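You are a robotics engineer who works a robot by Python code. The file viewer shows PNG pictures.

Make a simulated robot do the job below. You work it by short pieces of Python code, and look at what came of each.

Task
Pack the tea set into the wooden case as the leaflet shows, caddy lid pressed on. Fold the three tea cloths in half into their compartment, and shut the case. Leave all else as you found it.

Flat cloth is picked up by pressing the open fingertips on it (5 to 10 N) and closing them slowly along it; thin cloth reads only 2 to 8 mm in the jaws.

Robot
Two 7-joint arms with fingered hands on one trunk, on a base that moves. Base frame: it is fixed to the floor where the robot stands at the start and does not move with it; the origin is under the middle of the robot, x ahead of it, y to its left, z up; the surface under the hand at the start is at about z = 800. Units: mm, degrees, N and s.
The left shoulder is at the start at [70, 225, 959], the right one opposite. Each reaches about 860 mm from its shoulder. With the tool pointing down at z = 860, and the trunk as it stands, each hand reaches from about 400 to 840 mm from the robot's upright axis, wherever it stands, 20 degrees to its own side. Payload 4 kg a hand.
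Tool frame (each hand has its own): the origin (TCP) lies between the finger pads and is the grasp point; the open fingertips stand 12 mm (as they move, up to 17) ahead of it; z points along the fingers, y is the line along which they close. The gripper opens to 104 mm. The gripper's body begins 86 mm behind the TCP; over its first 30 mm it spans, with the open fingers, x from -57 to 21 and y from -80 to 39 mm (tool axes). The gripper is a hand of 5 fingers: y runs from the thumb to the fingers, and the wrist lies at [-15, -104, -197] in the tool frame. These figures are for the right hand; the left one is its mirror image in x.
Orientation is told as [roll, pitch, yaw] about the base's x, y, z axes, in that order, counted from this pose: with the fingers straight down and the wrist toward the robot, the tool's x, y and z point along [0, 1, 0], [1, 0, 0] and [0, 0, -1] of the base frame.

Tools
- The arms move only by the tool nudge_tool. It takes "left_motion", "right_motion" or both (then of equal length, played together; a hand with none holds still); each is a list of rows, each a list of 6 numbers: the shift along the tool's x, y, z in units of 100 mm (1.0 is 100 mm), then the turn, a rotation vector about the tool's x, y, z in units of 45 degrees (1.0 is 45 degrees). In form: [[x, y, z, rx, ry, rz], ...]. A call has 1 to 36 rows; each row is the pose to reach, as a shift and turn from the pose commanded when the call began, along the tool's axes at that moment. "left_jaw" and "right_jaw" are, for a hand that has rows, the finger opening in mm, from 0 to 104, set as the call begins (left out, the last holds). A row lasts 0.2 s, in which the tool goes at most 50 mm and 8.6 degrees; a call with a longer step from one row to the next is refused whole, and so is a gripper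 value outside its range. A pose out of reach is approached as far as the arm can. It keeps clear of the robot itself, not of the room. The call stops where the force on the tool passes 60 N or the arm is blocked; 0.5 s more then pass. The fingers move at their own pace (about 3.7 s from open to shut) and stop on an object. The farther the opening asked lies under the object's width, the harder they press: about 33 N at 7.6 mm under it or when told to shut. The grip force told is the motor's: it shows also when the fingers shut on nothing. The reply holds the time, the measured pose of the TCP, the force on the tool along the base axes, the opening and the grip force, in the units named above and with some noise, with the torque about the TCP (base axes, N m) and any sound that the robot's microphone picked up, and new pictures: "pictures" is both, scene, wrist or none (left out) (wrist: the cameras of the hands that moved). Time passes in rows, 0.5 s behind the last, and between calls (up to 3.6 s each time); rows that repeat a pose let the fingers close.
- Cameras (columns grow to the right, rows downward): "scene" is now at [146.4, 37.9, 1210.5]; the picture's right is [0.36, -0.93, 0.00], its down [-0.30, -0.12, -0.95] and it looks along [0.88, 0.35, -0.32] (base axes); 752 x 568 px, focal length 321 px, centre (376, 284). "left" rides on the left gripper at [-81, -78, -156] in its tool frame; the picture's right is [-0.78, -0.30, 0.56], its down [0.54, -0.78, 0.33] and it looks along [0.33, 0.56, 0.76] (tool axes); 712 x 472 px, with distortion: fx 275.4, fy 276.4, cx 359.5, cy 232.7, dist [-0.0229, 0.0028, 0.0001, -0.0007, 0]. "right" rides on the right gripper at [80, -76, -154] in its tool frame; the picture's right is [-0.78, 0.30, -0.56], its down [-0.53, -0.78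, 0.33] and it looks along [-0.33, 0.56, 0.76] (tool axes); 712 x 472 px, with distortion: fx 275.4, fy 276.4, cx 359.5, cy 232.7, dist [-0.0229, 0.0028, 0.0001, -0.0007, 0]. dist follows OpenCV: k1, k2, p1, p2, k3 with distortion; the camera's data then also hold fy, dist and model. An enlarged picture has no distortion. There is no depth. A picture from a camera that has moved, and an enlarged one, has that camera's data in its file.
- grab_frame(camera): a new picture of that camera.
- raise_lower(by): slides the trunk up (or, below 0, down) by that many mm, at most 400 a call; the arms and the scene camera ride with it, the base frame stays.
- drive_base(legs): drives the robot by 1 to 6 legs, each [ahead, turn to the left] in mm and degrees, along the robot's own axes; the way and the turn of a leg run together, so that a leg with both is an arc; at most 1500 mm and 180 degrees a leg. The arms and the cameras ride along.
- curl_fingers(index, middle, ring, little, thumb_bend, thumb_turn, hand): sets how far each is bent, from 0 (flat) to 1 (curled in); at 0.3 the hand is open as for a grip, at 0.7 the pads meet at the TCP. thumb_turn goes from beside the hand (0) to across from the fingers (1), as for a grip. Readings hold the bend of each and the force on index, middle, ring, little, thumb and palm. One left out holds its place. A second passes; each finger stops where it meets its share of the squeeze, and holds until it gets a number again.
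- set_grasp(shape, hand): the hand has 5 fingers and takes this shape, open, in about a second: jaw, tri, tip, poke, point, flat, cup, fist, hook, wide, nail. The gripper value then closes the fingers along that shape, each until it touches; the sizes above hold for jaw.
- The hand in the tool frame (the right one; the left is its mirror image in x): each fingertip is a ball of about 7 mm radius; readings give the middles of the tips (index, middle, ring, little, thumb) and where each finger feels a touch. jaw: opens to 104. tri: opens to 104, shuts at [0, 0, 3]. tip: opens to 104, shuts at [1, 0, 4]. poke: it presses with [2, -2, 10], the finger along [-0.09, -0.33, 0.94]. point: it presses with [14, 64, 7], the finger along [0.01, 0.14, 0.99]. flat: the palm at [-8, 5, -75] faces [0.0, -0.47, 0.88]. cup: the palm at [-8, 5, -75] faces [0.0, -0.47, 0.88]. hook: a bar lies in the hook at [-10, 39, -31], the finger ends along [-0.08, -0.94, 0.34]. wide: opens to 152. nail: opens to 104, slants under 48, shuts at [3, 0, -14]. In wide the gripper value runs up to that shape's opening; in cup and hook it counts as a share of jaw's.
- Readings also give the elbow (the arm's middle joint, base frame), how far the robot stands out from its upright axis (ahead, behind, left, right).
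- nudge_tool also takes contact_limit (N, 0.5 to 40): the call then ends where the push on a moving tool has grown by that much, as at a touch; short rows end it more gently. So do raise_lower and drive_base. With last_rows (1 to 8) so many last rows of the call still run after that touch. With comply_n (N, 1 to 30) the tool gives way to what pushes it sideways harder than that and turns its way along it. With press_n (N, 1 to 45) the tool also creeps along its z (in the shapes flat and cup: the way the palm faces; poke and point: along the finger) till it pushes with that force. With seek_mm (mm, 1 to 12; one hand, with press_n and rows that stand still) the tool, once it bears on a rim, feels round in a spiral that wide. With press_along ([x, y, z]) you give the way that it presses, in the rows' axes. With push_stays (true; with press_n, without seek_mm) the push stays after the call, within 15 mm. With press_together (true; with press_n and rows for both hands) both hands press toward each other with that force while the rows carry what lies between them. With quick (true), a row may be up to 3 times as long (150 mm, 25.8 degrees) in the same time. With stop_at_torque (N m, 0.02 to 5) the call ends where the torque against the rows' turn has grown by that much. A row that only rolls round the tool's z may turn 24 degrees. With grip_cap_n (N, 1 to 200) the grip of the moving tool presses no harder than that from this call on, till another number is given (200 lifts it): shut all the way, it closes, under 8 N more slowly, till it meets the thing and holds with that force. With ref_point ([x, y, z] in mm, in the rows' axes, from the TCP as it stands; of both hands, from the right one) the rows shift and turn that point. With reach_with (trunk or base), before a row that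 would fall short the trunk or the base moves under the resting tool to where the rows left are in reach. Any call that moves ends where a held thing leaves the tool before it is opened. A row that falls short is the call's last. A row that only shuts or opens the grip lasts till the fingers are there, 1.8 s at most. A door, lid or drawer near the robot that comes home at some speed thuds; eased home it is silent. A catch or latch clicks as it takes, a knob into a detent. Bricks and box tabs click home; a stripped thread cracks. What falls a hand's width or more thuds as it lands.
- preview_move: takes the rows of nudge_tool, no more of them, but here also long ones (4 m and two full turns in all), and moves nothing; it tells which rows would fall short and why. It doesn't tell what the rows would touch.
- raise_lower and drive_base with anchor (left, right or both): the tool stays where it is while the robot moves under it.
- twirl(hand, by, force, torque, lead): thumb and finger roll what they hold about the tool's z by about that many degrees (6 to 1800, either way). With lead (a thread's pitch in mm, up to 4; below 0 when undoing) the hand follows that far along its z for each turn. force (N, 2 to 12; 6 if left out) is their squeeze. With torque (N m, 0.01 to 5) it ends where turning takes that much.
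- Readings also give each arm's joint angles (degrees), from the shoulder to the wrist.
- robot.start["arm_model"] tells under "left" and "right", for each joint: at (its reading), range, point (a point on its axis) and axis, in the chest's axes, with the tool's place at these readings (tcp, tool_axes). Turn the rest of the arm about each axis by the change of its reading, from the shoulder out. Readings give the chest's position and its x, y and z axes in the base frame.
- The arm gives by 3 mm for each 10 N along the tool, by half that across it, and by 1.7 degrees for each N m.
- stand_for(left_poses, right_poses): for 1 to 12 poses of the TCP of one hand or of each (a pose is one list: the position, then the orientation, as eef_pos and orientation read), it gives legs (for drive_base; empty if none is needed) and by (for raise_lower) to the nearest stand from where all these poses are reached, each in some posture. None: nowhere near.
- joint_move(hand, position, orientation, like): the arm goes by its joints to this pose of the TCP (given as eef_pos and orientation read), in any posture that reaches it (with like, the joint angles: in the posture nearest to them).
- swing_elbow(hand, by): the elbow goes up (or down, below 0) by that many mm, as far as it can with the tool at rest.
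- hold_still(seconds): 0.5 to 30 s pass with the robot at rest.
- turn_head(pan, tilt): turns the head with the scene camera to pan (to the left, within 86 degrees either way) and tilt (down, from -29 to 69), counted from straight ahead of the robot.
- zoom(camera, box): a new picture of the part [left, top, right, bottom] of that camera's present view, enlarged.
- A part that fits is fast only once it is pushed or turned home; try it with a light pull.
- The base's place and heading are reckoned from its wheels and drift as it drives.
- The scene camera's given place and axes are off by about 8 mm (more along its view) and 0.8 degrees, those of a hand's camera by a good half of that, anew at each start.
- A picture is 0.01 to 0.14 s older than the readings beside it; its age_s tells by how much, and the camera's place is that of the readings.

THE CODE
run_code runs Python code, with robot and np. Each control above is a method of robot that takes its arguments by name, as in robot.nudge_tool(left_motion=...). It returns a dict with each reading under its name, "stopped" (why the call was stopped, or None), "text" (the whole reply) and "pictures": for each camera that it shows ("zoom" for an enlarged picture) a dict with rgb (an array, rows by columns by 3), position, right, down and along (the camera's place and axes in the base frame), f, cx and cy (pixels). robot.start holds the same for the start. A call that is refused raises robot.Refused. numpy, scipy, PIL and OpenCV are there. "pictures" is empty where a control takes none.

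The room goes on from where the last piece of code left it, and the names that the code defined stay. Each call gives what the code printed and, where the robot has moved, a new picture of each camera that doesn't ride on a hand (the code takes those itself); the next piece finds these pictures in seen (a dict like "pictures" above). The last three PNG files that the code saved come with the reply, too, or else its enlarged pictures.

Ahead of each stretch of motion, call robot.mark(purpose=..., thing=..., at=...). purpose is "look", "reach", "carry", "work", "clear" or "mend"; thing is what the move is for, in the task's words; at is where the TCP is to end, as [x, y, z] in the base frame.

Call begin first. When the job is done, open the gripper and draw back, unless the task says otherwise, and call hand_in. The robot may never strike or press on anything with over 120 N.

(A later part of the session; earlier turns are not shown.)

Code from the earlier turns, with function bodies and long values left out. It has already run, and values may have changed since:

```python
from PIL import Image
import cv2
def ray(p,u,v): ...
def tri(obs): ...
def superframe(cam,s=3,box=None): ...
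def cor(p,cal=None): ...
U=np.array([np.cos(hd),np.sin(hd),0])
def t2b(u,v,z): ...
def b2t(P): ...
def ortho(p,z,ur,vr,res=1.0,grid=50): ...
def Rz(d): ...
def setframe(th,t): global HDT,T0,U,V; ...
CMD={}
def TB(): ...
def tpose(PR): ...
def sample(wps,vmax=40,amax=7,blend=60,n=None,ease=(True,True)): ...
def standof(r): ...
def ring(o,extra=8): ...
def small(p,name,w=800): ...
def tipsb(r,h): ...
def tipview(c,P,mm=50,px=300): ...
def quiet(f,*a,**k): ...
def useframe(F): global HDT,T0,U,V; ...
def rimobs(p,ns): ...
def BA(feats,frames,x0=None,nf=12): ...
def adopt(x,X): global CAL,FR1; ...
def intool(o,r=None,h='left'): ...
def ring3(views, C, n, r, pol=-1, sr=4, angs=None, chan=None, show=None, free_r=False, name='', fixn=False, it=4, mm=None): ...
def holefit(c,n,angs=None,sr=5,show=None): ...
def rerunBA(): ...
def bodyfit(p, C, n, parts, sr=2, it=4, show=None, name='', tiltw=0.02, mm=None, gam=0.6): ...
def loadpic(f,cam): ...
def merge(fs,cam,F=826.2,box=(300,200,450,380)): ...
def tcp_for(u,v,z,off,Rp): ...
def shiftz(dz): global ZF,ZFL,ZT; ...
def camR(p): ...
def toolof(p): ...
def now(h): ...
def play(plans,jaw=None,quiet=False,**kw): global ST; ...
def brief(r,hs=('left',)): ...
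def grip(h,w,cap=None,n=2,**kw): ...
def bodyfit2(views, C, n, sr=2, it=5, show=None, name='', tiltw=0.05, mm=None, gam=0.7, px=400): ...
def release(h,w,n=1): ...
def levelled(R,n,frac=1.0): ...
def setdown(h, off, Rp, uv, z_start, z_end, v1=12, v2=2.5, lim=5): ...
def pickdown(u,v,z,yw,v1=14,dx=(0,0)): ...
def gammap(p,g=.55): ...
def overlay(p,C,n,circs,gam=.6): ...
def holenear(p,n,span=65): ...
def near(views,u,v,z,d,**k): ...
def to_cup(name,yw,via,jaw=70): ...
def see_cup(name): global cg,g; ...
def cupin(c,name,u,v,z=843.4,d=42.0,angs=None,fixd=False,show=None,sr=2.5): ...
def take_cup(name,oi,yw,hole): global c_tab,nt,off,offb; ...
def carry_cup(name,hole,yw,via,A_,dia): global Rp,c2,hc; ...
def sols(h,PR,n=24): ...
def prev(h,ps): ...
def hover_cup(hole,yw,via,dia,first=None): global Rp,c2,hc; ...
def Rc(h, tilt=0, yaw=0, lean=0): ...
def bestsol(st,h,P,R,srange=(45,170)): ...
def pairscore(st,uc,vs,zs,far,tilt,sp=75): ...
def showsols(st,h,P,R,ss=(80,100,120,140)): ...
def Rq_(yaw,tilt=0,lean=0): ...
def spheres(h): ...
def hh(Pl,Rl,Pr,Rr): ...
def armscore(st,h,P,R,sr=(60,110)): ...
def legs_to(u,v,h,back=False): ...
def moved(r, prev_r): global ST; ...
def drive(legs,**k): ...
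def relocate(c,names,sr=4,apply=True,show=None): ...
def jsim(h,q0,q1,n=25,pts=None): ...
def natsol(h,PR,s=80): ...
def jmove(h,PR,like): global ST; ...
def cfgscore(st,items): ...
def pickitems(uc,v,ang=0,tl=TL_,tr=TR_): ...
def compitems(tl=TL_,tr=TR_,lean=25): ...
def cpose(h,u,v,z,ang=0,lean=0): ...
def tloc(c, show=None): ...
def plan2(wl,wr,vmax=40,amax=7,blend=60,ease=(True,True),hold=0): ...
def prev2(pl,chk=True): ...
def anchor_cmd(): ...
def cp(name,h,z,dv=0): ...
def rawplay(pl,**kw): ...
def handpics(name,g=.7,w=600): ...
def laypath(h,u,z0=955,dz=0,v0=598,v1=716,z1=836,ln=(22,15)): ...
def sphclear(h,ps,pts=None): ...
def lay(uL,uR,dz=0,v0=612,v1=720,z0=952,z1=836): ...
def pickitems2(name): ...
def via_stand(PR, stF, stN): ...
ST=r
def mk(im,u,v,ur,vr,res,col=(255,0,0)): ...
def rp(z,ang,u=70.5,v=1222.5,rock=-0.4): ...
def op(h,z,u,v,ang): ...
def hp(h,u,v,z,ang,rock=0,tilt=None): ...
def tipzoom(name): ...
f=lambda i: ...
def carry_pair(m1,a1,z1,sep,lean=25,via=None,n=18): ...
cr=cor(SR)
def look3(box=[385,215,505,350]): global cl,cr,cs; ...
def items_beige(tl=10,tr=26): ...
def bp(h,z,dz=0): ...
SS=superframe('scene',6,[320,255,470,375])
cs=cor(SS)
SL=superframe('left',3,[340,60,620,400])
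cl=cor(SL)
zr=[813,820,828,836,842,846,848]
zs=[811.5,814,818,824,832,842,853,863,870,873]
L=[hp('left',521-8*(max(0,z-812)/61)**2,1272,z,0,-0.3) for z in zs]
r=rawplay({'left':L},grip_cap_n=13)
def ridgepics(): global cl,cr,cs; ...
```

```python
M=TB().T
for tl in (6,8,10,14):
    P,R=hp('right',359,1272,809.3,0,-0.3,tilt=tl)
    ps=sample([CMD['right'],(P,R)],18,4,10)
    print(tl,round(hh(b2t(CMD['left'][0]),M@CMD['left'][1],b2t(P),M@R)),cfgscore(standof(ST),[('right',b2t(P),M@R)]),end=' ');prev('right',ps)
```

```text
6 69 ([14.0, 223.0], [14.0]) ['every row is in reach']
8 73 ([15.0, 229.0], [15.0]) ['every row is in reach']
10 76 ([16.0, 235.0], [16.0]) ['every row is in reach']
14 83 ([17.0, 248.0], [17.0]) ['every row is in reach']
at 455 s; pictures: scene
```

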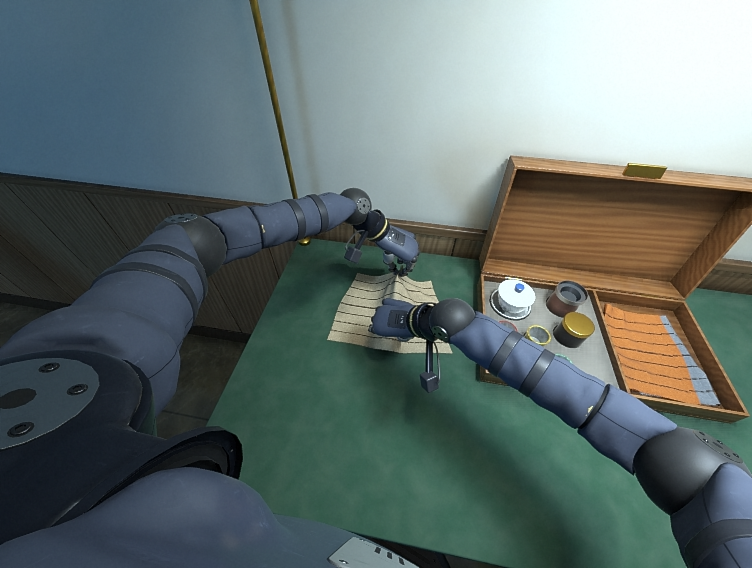

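```python
def rq(z,tl=7,u=358.5,v=1272): return hp('right',u,v,z,0.5,-0.3,tilt=tl)
ps=sample([CMD['right'],rq(824)],10,4,10,ease=(True,False))+[rq(z) for z in (818,814,811,809.3,809.3)]
if prev('right',ps):
    robot.mark(purpose='mend',thing='beige tea cloth',at=[float(x) for x in ps[-1][0]])
    r=rawplay({'right':ps},jaw=64,grip_cap_n=7.5)
    print(r.get('right_touch'))
    a=handpics('z0.png',w=750)
    if not r['stopped'] and r['right_force'][2]>2.5:
        robot.mark(purpose='work',thing='beige tea cloth',at=[float(x) for x in ps[-1][0]])
        r=rawplay({'right':[ps[-1]]*2},jaw=26,grip_cap_n=7.5)
        print(r.get('right_touch'),r['right_fingertips'][0],r['right_fingertips'][4])
        a=handpics('z1.png',w=750);tipzoom('z2.png')
```

```text
['every row is in reach']
R tcp [ 358.9 1271.6  812.1   -7.1   -0.1   90. ] F(uvz) [-2.5 -2.8  6.6] w 51.8 g 2.1 ff [0.3, 0.0, 0.1, 0.0, 0.2, 0.0] elb [ 121.  971. 1085.] q [ 58.  -7. -84.  52.  87. -50. -62.]
t 458.0 stopped:   chest z 1257.4
None
R tcp [ 359.3 1270.5  811.7   -7.1    0.1   90. ] F(uvz) [-1.6 -2.   6.9] w 33.0 g 7.6 ff [0.0, 0.0, 0.0, 0.0, 0.9, 0.1] elb [ 121.  971. 1085.] q [ 58.  -7. -84.  52.  87. -50. -62.]
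t 459.0 stopped:   chest z 1257.3
[None, None, None, None, [3.1, -27.7, 10.7]] [1.4, 15.5, 2.4] [-1.3, -24.5, 2.3]
at 460 s; pictures: scene, z0.png, z1.png, z2.png
```

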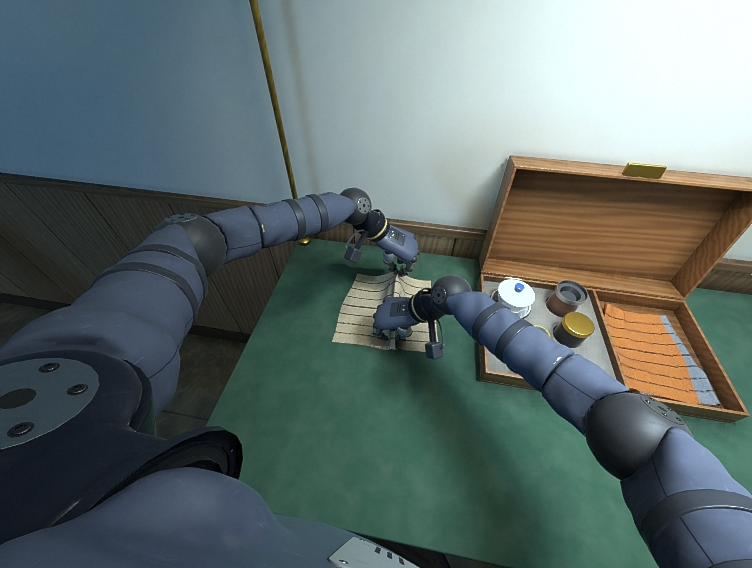

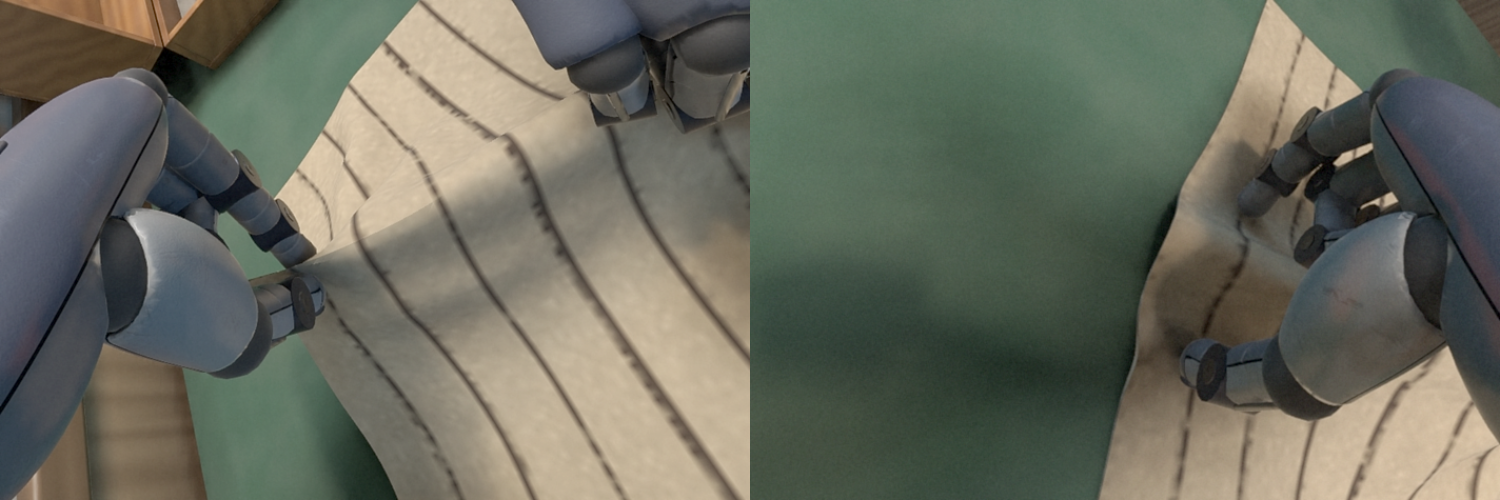

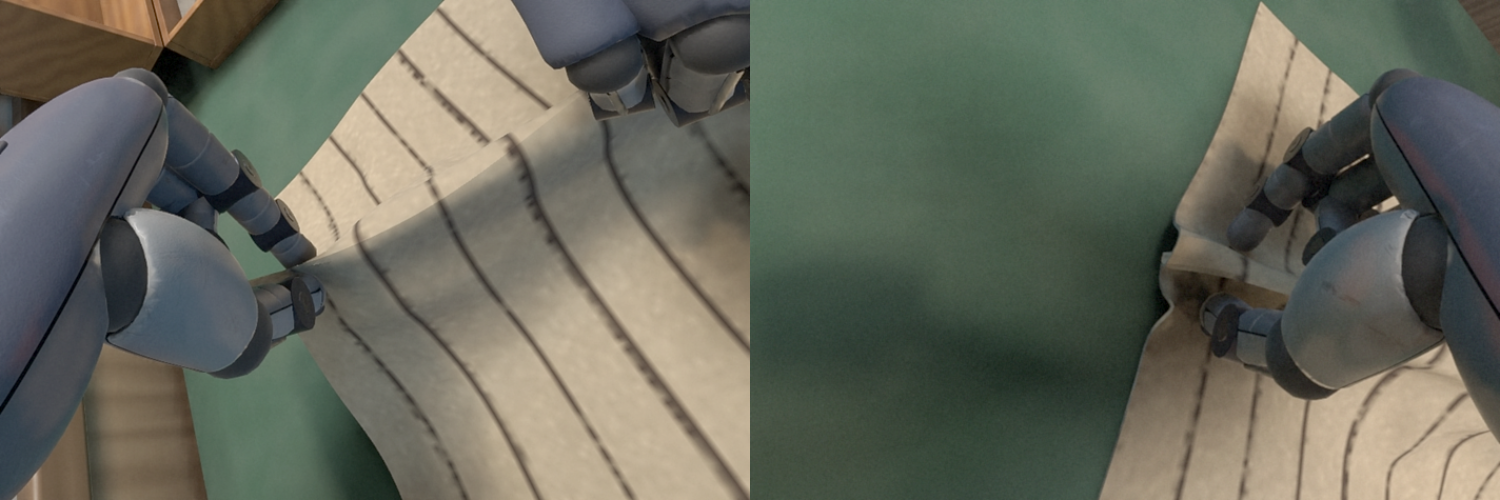

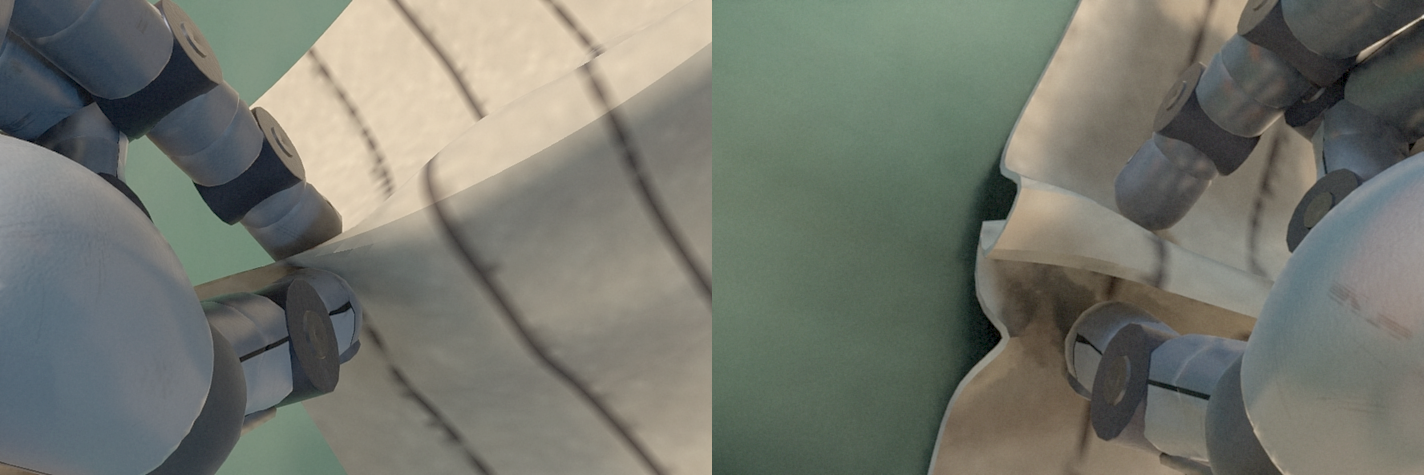

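```python
robot.mark(purpose='work',thing='beige tea cloth',at=[float(x) for x in rq(811)[0]])
r=rawplay({'right':[rq(810.0),rq(810.4),rq(810.6),rq(810.8),rq(811.0),rq(811.0),rq(811.0)]},jaw=0,grip_cap_n=7.9)
print(r.get('right_touch'),r['right_fingertips'][0],r['right_fingertips'][4])
tipzoom('z2.png')
SS=superframe('scene',6,[350,290,450,370]);Image.fromarray(cv2.resize(SS['rgb'],None,fx=1.6,fy=1.6,interpolation=cv2.INTER_CUBIC)).save('z3.png')
```

```text
R tcp [ 358.3 1272.1  811.7   -7.    -0.4   90.1] F(uvz) [-1.4  0.9  2.8] w 9.6 g 8.1 ff [0.1, 0.0, 0.0, 0.0, 0.0, 0.0] elb [ 120.  971. 1084.] q [ 58.  -7. -84.  52.  88. -50. -62.]
t 461.5 stopped:   chest z 1257.3
None [2.6, 5.1, 1.9] [0.0, -10.6, 1.9]
at 462 s; pictures: scene, z2.png, z3.png
```

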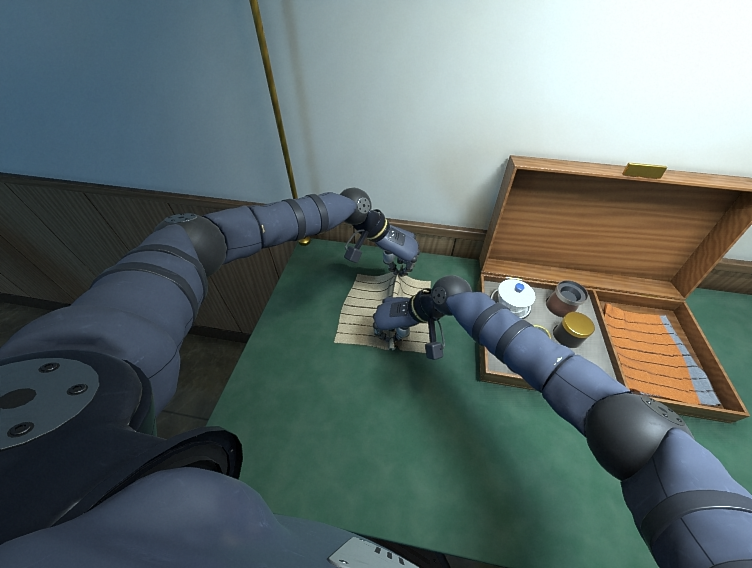

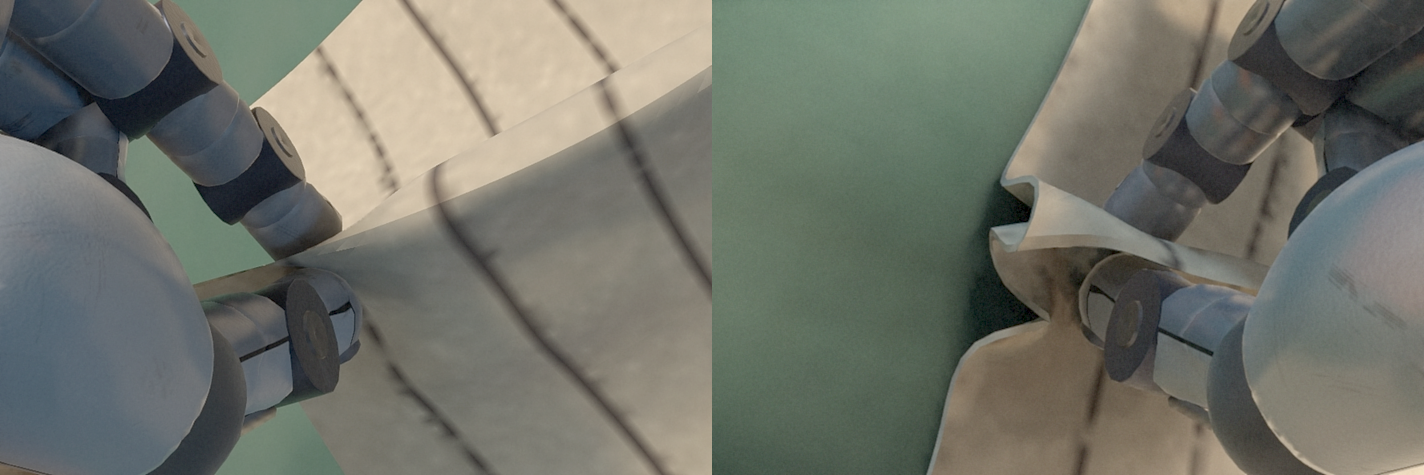

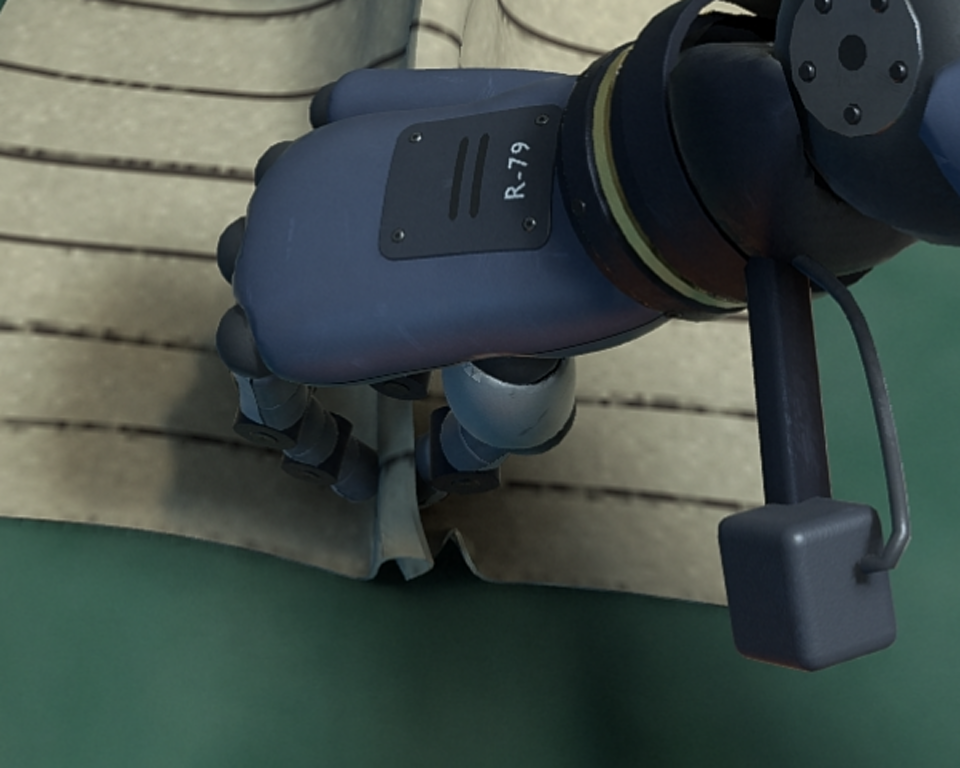

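```python
zr=[812.5,816,823,833,846,861,878,898,920,944,968,992,1016,1038,1055,1065,1070]
zl=[873,873,873,873,875,879,888,902,921,944,968,992,1016,1038,1055,1065,1070]
L=[];Rr=[]
for i,(a_,b_) in enumerate(zip(zl,zr)):
    k=min(1,max(0,(i-1)/8));sep=np.sqrt(164.0**2-(a_-b_)**2) if i>0 else 154.5
    ur=358.5-2*k
    L.append(hp('left',ur+min(sep,163),1272+2*k,a_,0,-0.3));Rr.append(hp('right',ur,1272,b_,0.5*(1-k),-0.3,tilt=7+19*k))
pl={'left':L,'right':Rr};print([round(b2t(p[0])[0]) for p in L])
if prev2(pl):
    robot.mark(purpose='work',thing='beige tea cloth',at=[float(x) for x in L[-1][0]])
    r=rawplay(pl,grip_cap_n=12)
    print(r['left_fingertips'][0],r['left_fingertips'][4],r['right_fingertips'][0],r['right_fingertips'][4])
    a=handpics('z0.png',w=750);tipzoom('z1.png')
```

```text
[513, 512, 514, 517, 519, 520, 520, 520, 520, 519, 519, 519, 519, 519, 519, 519, 519]
['every row is in reach']
rows 17 hand gap 53
L tcp [ 519.5 1275.5 1070.2   10.    -0.6  -90.4] F(uvz) [-0.4 -2.8 -2.7] w 3.6 g 5.4 ff [0.0, 0.0, 0.1, 0.0, 0.0, 0.0] elb [ 264. 1579. 1230.] q [ 82.  48. -75.  75. 105. -66. -54.]
R tcp [ 356.9 1273.2 1070.1  -25.6   -0.2   90. ] F(uvz) [0.9 1.5 1.5] w 4.0 g 11.6 ff [0.0, 0.1, 0.0, 0.0, 0.0, 0.1] elb [ 148.  894. 1199.] q [ 79.   5. -78.  91.  73. -57. -30.]
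t 465.4 stopped:   chest z 1257.3
[-2.3, 3.6, 2.5] [0.3, -11.1, 2.0] [1.6, 4.3, 2.9] [-1.1, -9.7, 1.9]
at 467 s; pictures: scene, z0.png, z1.png
```

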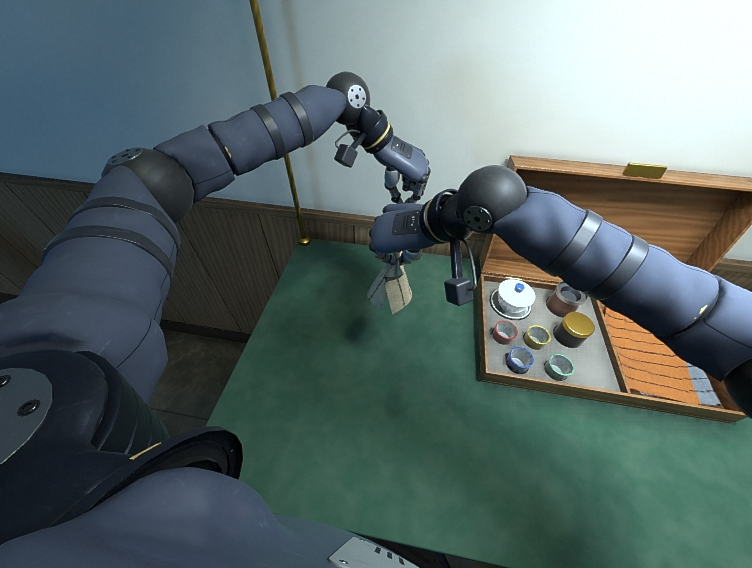

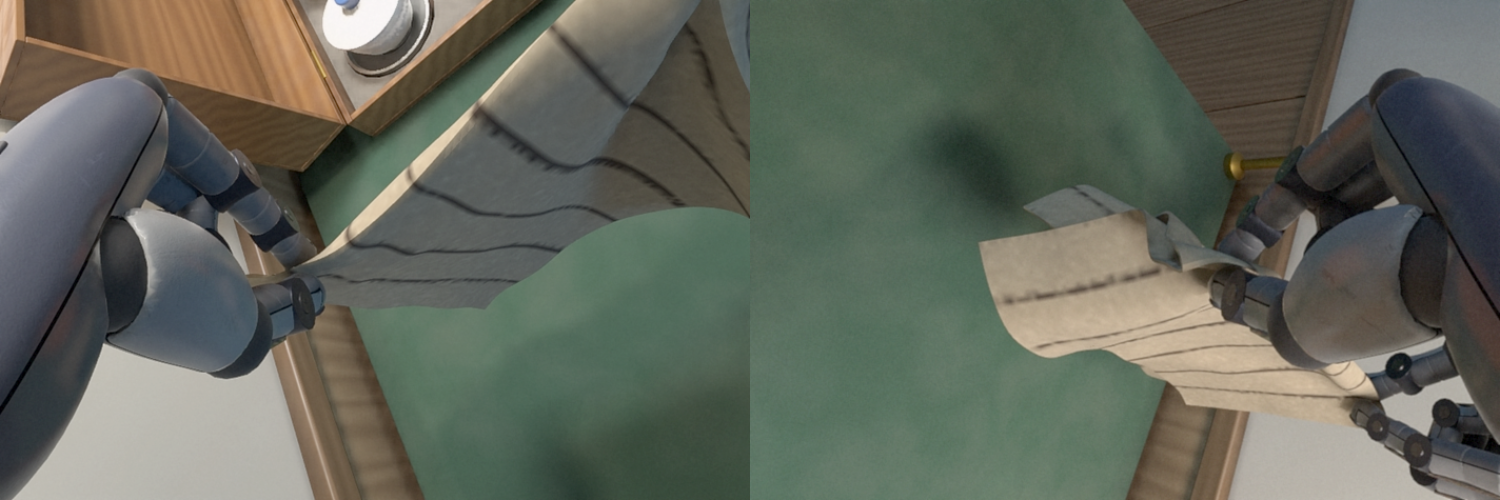

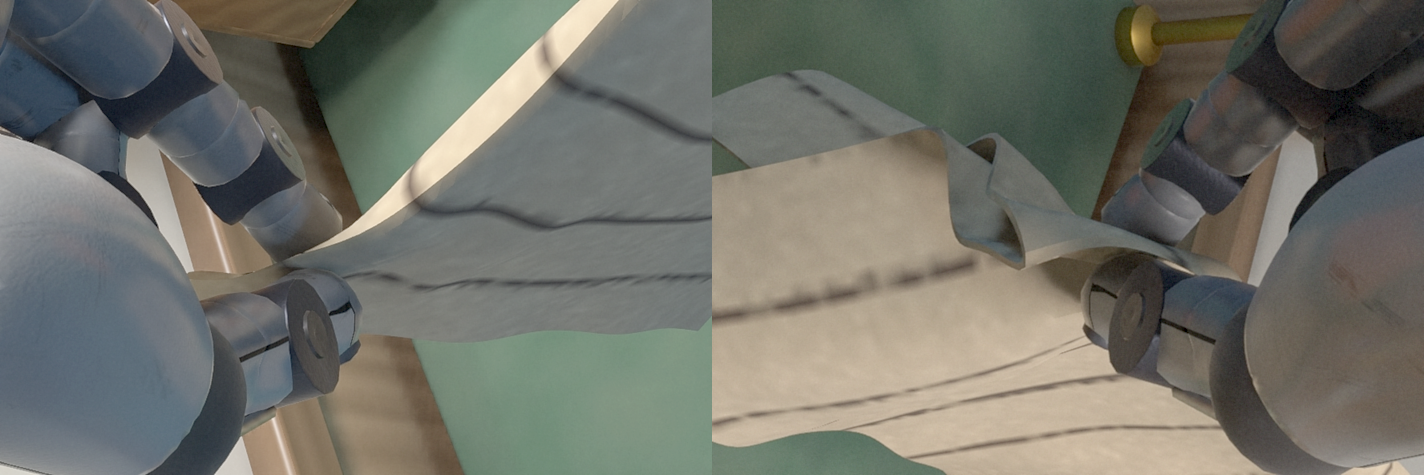

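```python
SS=superframe('scene',6,[350,230,440,330]);cs=cor(SS);Image.fromarray(cv2.resize(gammap(SS,.7)['rgb'],None,fx=1.5,fy=1.5,interpolation=cv2.INTER_CUBIC)).save('z3.png')
SR=superframe('right',4,[230,210,470,400]);cr=cor(SR);Image.fromarray(gammap(SR,.7)['rgb']).save('z2.png')
SL=superframe('left',2,[340,60,712,400]);cl=cor(SL);Image.fromarray(gammap(SL,.6)['rgb']).save('z1.png')
```

```text
at 467 s; pictures: z3.png, z2.png, z1.png
```

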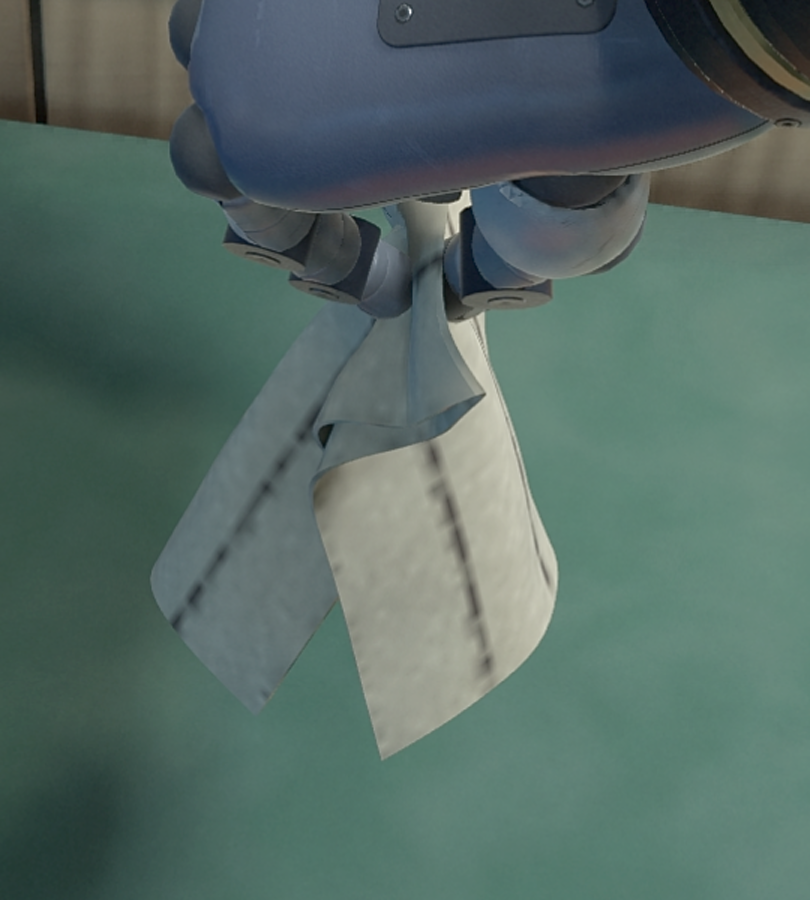

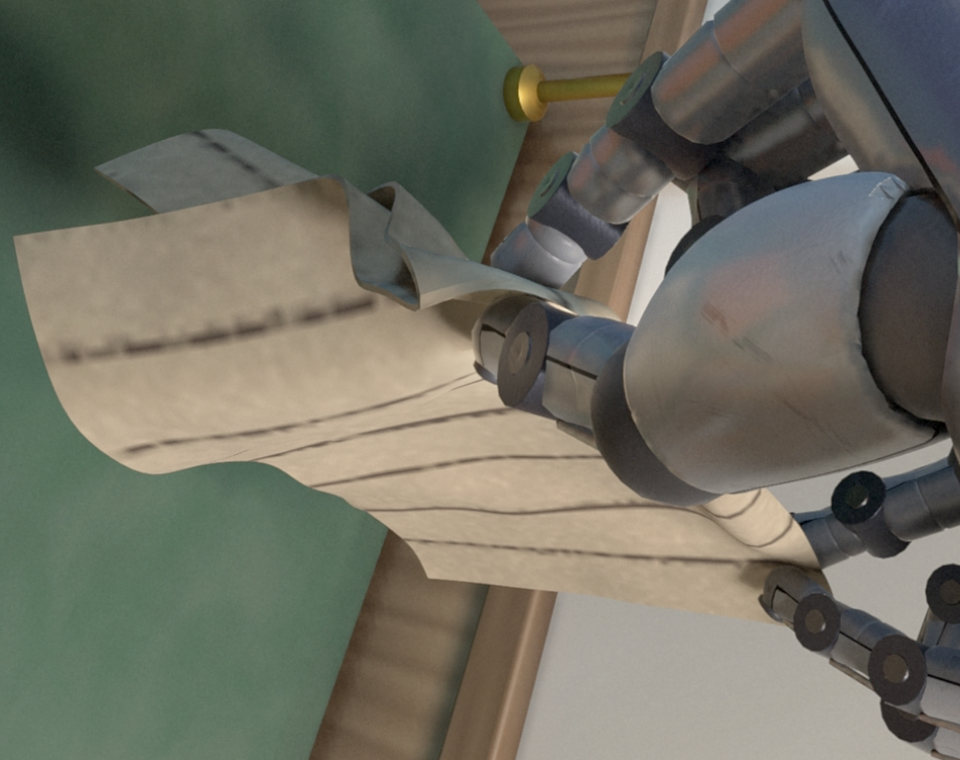

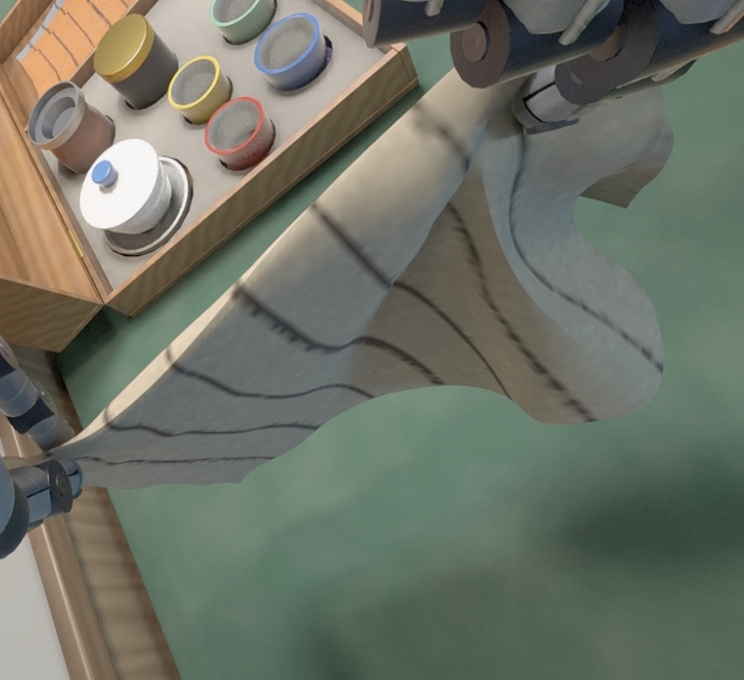

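```python
for n,A,B in (('R-layer near corner',(381,760),(14,238)),('L-layer near corner',(255,714),(95,168)),('R stripe7 end',(492,682),(58,358)),('L stripe7 end',(175,630),(195,131)),('fold near end',(486,395),(418,308))):
    X,e=tri([(cs,A[0]/1.5,A[1]/1.5),(cr,*B)]);print(n,b2t(X).round(),e)
X,e=tri([(cs,175/1.5,630/1.5),(cl,662,372)]);print('L stripe7 end',b2t(X).round(),e)
for n,c_,B in (('R far corner',cr,(428,577)),('L far corner',cl,(241,483))):
    o,d=ray(c_,*B);print(n,[b2t(o+d*((u-b2t(o)[0])/(d@U))).round() for u in (535,545)])
```

```text
R-layer near corner [ 332. 1268.  945.] [0.4, 0.4]
L-layer near corner [ 347. 1298.  934.] [0.1, 0.1]
R stripe7 end [ 346. 1247.  962.] [1.1, 1.1]
L stripe7 end [ 359. 1319.  945.] [0.7, 0.7]
fold near end [ 330. 1254. 1068.] [0.4, 0.4]
L stripe7 end [ 359. 1319.  944.] [0.3, 0.3]
R far corner [array([ 535., 1261.,  935.]), array([ 545., 1263.,  928.])]
L far corner [array([ 535., 1264.,  867.]), array([ 545., 1257.,  839.])]
at 467 s; pictures: none, as the robot has not moved
```

```python
stB3=(-163,913,-36,1258)
for tl in (12,16,20,26):
    for ln in (10,18,25):
        it=[];gap=[]
        for vL,zL,vR,zR in ((612,990,618,985),(612,960,618,950),(660,930,668,925)):
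            PL,RL=np.array([520,vL,zL]),Rq_(-90,10,0);PR_,RR=np.array([357,vR,zR]),Rq_(90,tl,ln)
            gap.append(hh(PL,RL,PR_,RR));it.append(('right',PR_,RR))
        print(tl,ln,'gap',round(min(gap)),cfgscore(stB3,it),sphclear('right',[(t2b(*p),TB()@R) for _,p,R in it]))
for tl in (10,14,18): print('now',tl,round(hh(np.array([519.5,1274,1070]),Rq_(-90,10,0),np.array([356.5,1272,1070]),Rq_(90,tl,0))))
print(np.round(standof(ST),1))
```

```text
12 10 gap 33 ([22.0, 52.0], [24.0, 22.0, 22.0]) 46
12 18 gap 27 ([20.0, 67.0], [25.0, 24.0, 20.0]) 64
12 25 gap 20 ([18.0, 77.0], [23.0, 22.0, 18.0]) 81
16 10 gap 36 ([25.0, 47.0], [29.0, 28.0, 25.0]) 37
16 18 gap 31 ([23.0, 63.0], [28.0, 27.0, 23.0]) 55
16 25 gap 24 ([20.0, 73.0], [26.0, 25.0, 20.0]) 72
20 10 gap 39 ([27.0, 42.0], [32.0, 31.0, 27.0]) 29
20 18 gap 36 ([25.0, 58.0], [30.0, 30.0, 25.0]) 47
20 25 gap 30 ([23.0, 69.0], [28.0, 28.0, 23.0]) 64
26 10 gap 45 ([30.0, 36.0], [36.0, 35.0, 30.0]) 20
26 18 gap 43 ([28.0, 53.0], [34.0, 33.0, 28.0]) 37
26 25 gap 39 ([26.0, 63.0], [32.0, 31.0, 26.0]) 52
now 10 43
now 14 45
now 18 48
[-161.3 1232.4  -17.  1257.3]
at 467 s; pictures: none, as the robot has not moved
```

```python
u0,v0,h0,_=standof(ST);tu,tv,thd=-167,914,-36.0;bk=320
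u1,v1=tu-bk*np.cos(np.radians(thd)),tv-bk*np.sin(np.radians(thd))
h1=np.degrees(np.arctan2(v0-v1,u0-u1));d1=np.hypot(v0-v1,u0-u1)
legs=[[0,h1-h0],[-d1,0],[0,thd-h1],[bk,0]];print(np.round(legs,1))
robot.mark(purpose='carry',thing='beige tea cloth',at=[float(x) for x in t2b(495,731,1070)])
r=drive(legs)
print(r['left_fingertips'][0],r['left_fingertips'][4],r['right_fingertips'][0],r['right_fingertips'][4])
SS=superframe('scene',3,[200,120,660,470]); c=cor(SS); th,t_=tloc(c)
a=handpics('z0.png',w=750)
```

```text
[[   0.    43.2]
 [-294.9    0. ]
 [   0.   -62.2]
 [ 320.     0. ]]
L tcp [ 494.1  729.3 1069.2    9.9   -0.5 -109.6] F(uvz) [-2.1 -0.2 -0.7] w 3.3 g 5.4 ff [0.0, 0.0, 0.0, 0.0, 0.1, 0.1] elb [ 351. 1101. 1229.] q [ 82.  48. -75.  76. 105. -66. -54.]
R tcp [ 340.2  780.2 1069.3  -25.6   -0.1   70.3] F(uvz) [1.  2.2 0.6] w 4.3 g 11.9 ff [0.0, 0.1, 0.0, 0.1, 0.0, 0.1] elb [  18.  492. 1199.] q [ 79.   5. -78.  91.  73. -57. -30.]
t 475.9 stopped:   chest z 1257.2
[-162.5  912.2  -36.2 1257.2]
[-2.3, 3.6, 2.5] [0.3, -11.1, 2.0] [1.6, 4.3, 2.9] [-0.1, -10.0, 2.5]
tloc -0.19 shift at case [-1.2 -2.2] n 8 res 0.4
at 479 s; pictures: scene, z0.png
```

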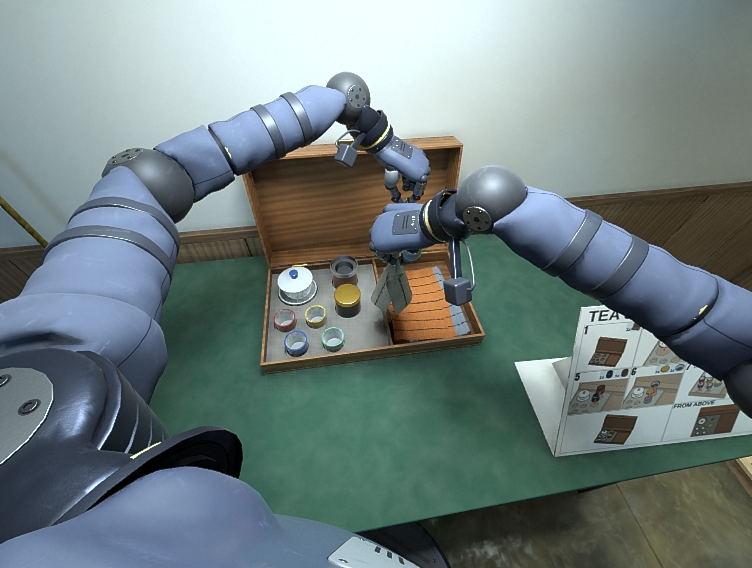

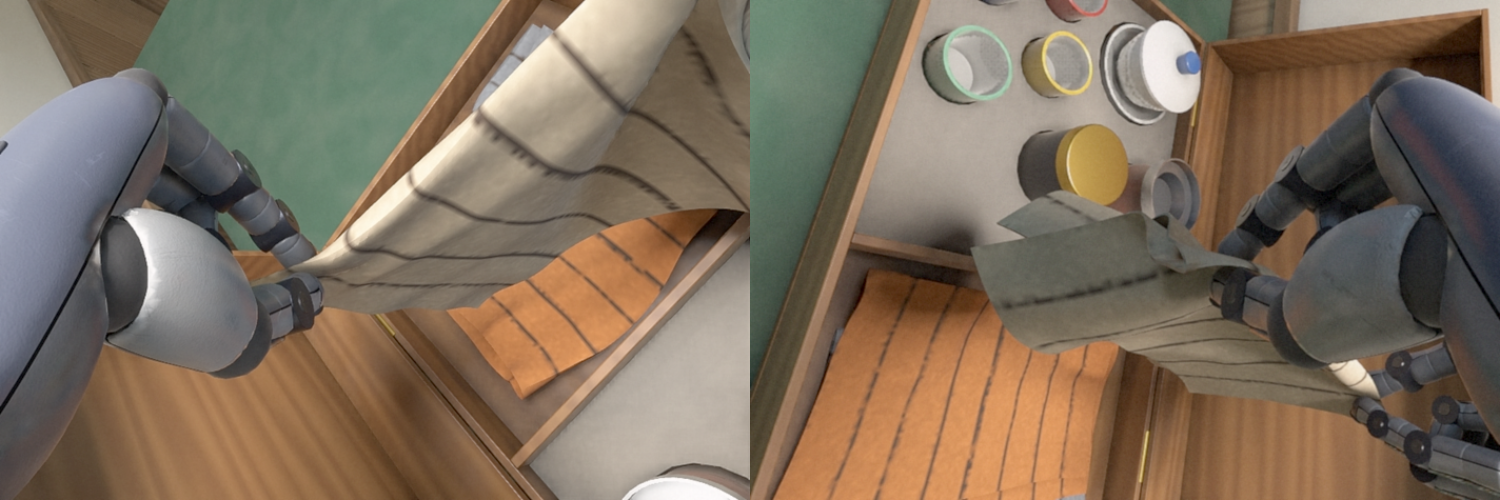

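```python
setframe(th,t_)
def rpz(u,v,z,tl=12,ln=14,ang=0): return t2b(u,v,z),TB()@Rz(ang)@Rq_(90,tl,ln)
pL,pR=b2t(CMD['left'][0]),b2t(CMD['right'][0]);m0=(pL+pR)/2;a0=np.degrees(np.arctan2(*(pL-pR)[[1,0]]));yl=tpose(CMD['left'])[5]+90;yr=tpose(CMD['right'])[5]-90
n=16;w=np.array([.3,.6,.85]+[1]*(n-7)+[.85,.6,.35,.15]);s=np.cumsum(w)/w.sum();m1=np.array([437.5,608,995]);via=np.array([432,650,1055]);L=[];Rr=[]
for t in s:
    m=(1-t)**2*m0+2*t*(1-t)*via+t*t*m1;k=min(1,t*1.15);a_=a0*(1-k);d=162.5/2*np.array([np.cos(np.radians(a_)),np.sin(np.radians(a_)),0])
    L.append(cpose('left',*(m+d),ang=yl*(1-k)));Rr.append(rpz(*(m-d),tl=26-14*k,ln=14*k,ang=yr*(1-k)))
pl={'left':L,'right':Rr}
print(sphclear('left',L),sphclear('right',Rr))
if prev2(pl):
    robot.mark(purpose='carry',thing='beige tea cloth',at=[float(x) for x in L[-1][0]])
    r=play(pl);look3([400,195,520,350])
```

```text
58 78
['every row is in reach']
rows 16 hand gap 32
L tcp [516.8 608.3 996.6   9.9  -0.2 -90.6] F(uvz) [0.3 0.1 0.7] w 3.3 g 5.5 ff [0.0, 0.0, 0.0, 0.0, 0.1, 0.0] elb [ 345.  984. 1207.] q [ 80.  27. -82.  55.  92. -51. -34.]
R tcp [354.5 608.  995.5 -11.7  14.   90.1] F(uvz) [0.1 1.2 0.8] w 4.3 g 11.8 ff [0.0, 0.0, 0.1, 0.1, 0.1, 0.0] elb [  24.  499. 1196.] q [ 79.   4. -77.  55.  94. -79. -83.]
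t 482.8 stopped:   chest z 1256.5
at 483 s; pictures: scene, z1.png, z2.png, z3.png
```

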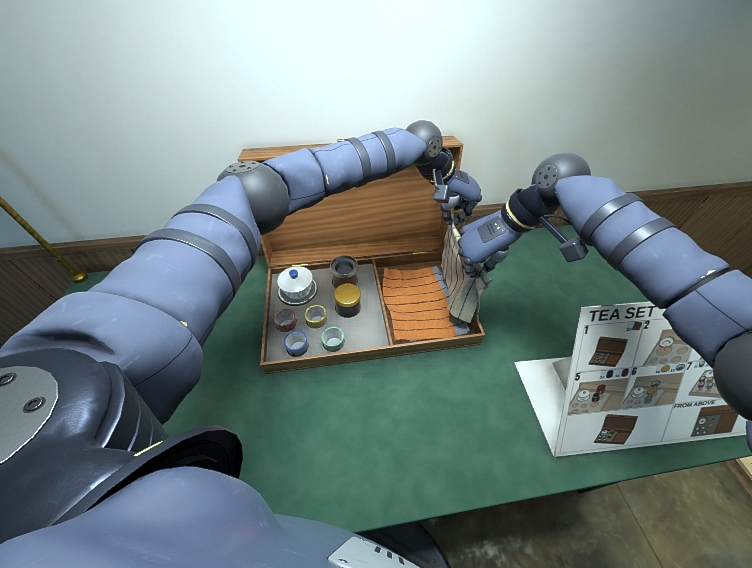

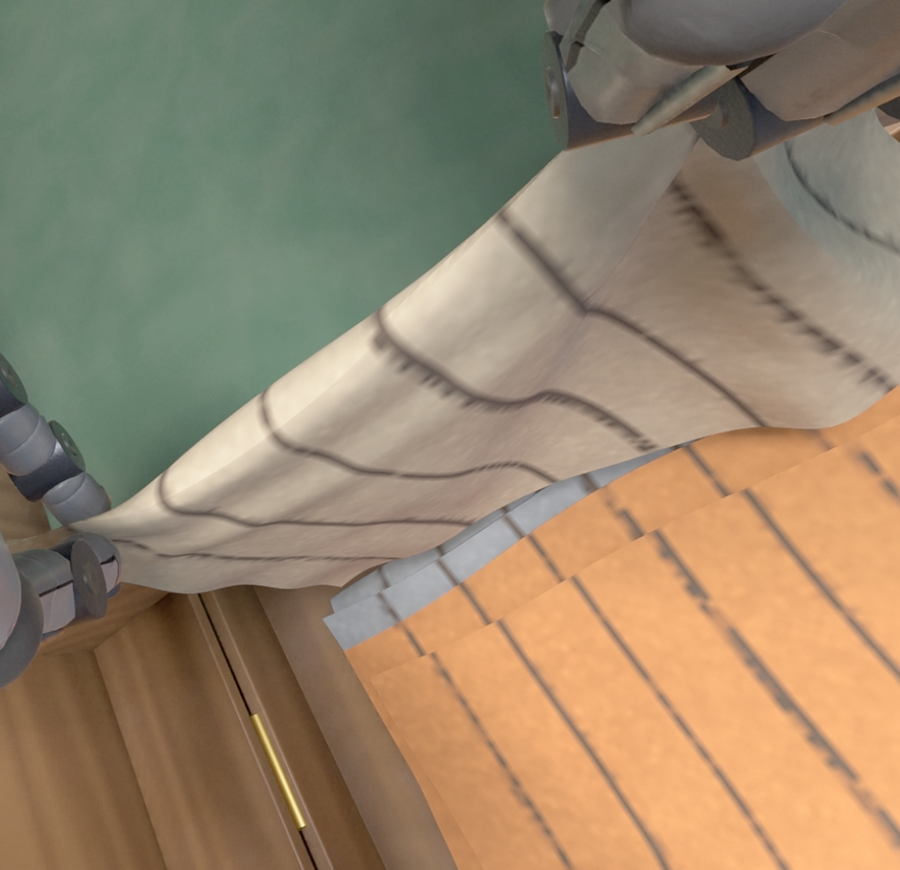

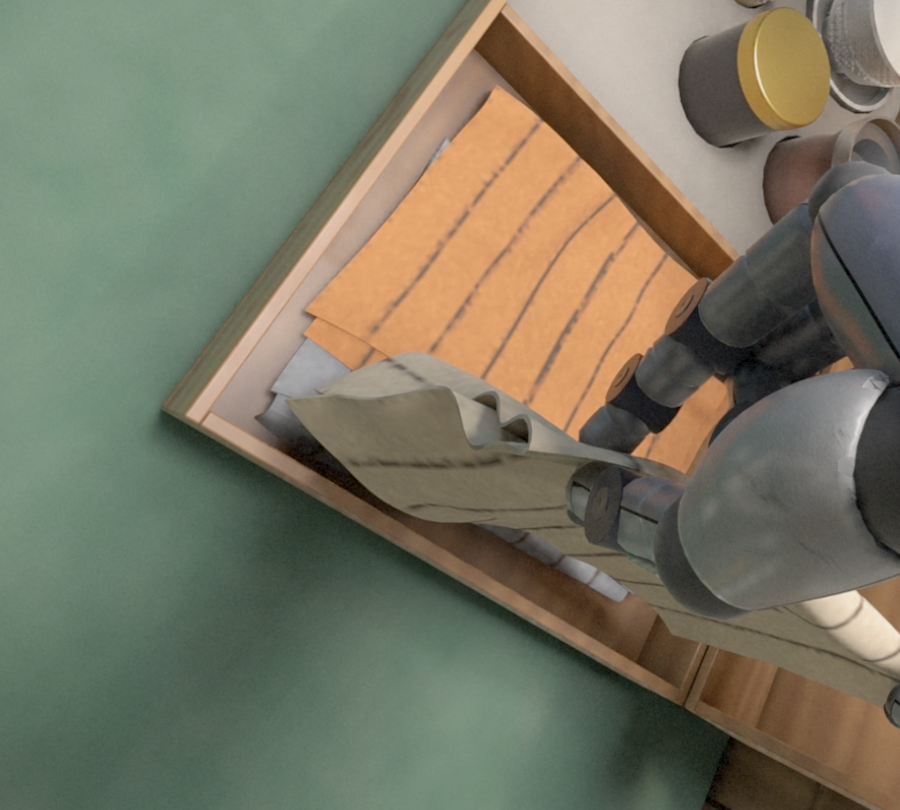

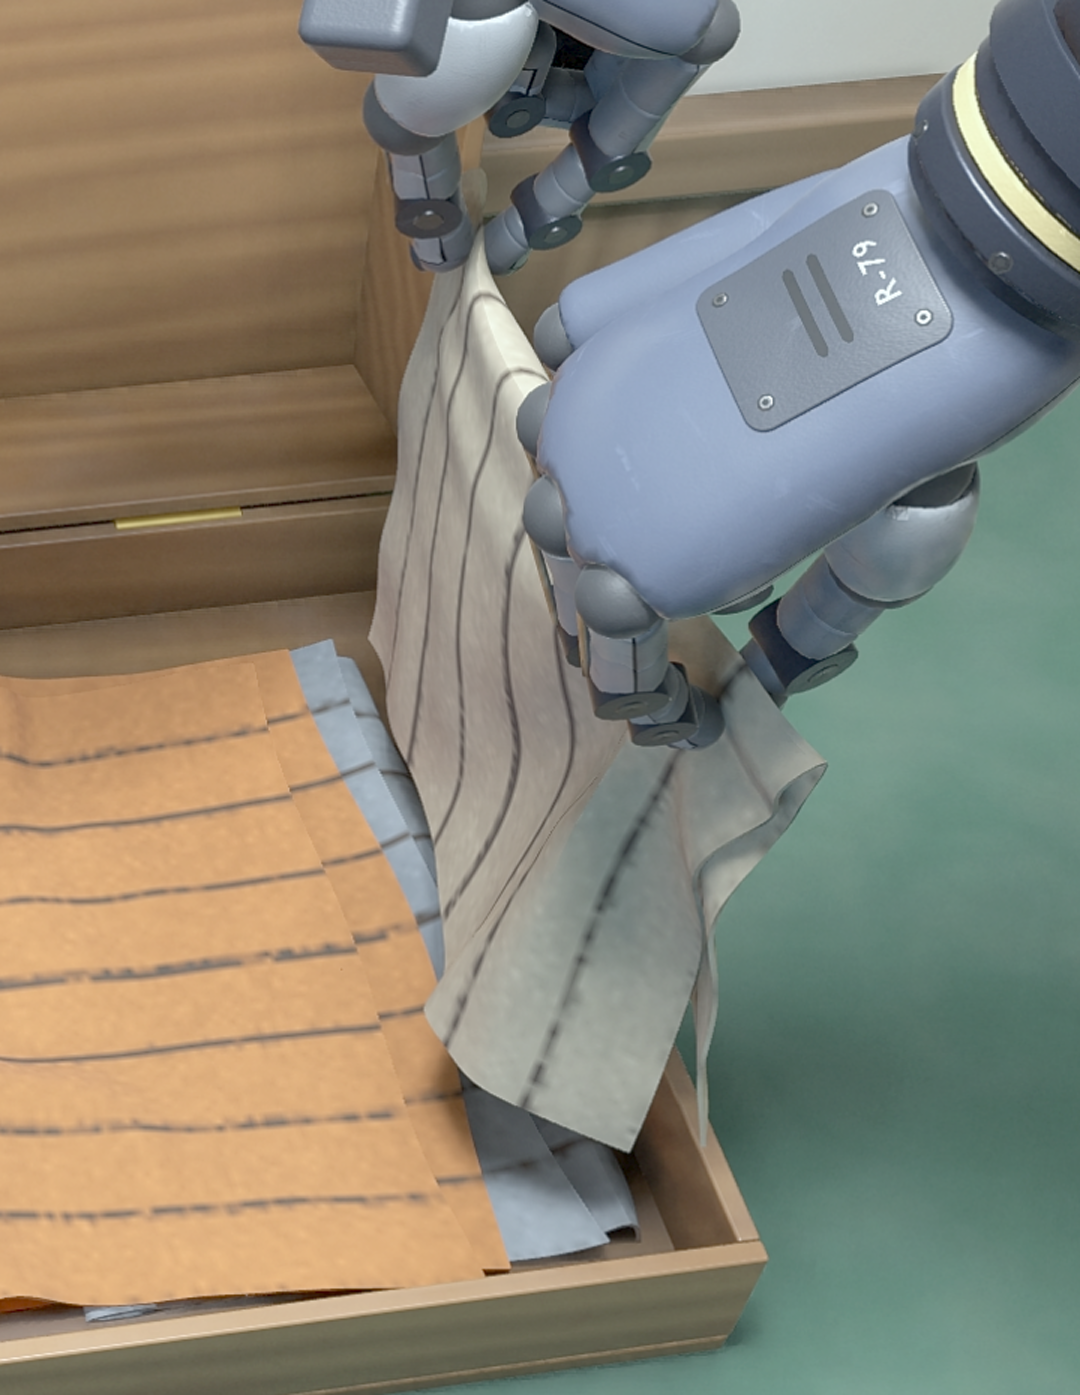

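```python
for n,A,B in (('far corner L',(370,637),(340,586)),('s1',(390,680),(403,560)),('s2',(410,762),(472,523)),('s3',(437,842),(556,482)),('s4',(447,915),(650,449)),('s5',(445,990),(763,427)),('s6',(447,1046),(890,388))):
    X,e=tri([(cs,A[0]/1.5,A[1]/1.5),(cl,*B)]);print(n,b2t(X).round(),e)
for n,A,B in (('L near corner',(631,1151),(316,391)),('R near corner',(703,1145),(289,399)),('L s7',(524,1104),(388,358))):
    X,e=tri([(cs,A[0]/1.5,A[1]/1.5),(cr,*B)]);print(n,b2t(X).round(),e)
for n,B,us in (('R far corner',(672,635),(535,545)),('R s7',(352,462),(350,356)),('R s6',(410,507),(378,384)),('R s5',(497,524),(405,411))):
    o,d=ray(cr,*B);print(n,[b2t(o+d*((u-b2t(o)[0])/(d@U))).round() for u in us])
```

```text
far corner L [525. 610. 839.] [0.0, 0.0]
s1 [495. 616. 853.] [0.7, 0.7]
s2 [471. 615. 844.] [0.0, 0.0]
s3 [443. 616. 843.] [0.4, 0.4]
s4 [416. 621. 845.] [0.1, 0.1]
s5 [390. 630. 846.] [0.6, 0.6]
s6 [365. 638. 857.] [0.1, 0.1]
L near corner [329. 602. 855.] [0.6, 0.6]
R near corner [317. 592. 873.] [0.7, 0.7]
L s7 [344. 626. 860.] [0.3, 0.3]
R far corner [array([535., 599., 862.]), array([545., 600., 852.])]
R s7 [array([350., 587., 870.]), array([356., 588., 856.])]
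R s6 [array([378., 584., 871.]), array([384., 585., 859.])]
R s5 [array([405., 594., 886.]), array([411., 595., 876.])]
at 483 s; pictures: none, as the robot has not moved
```

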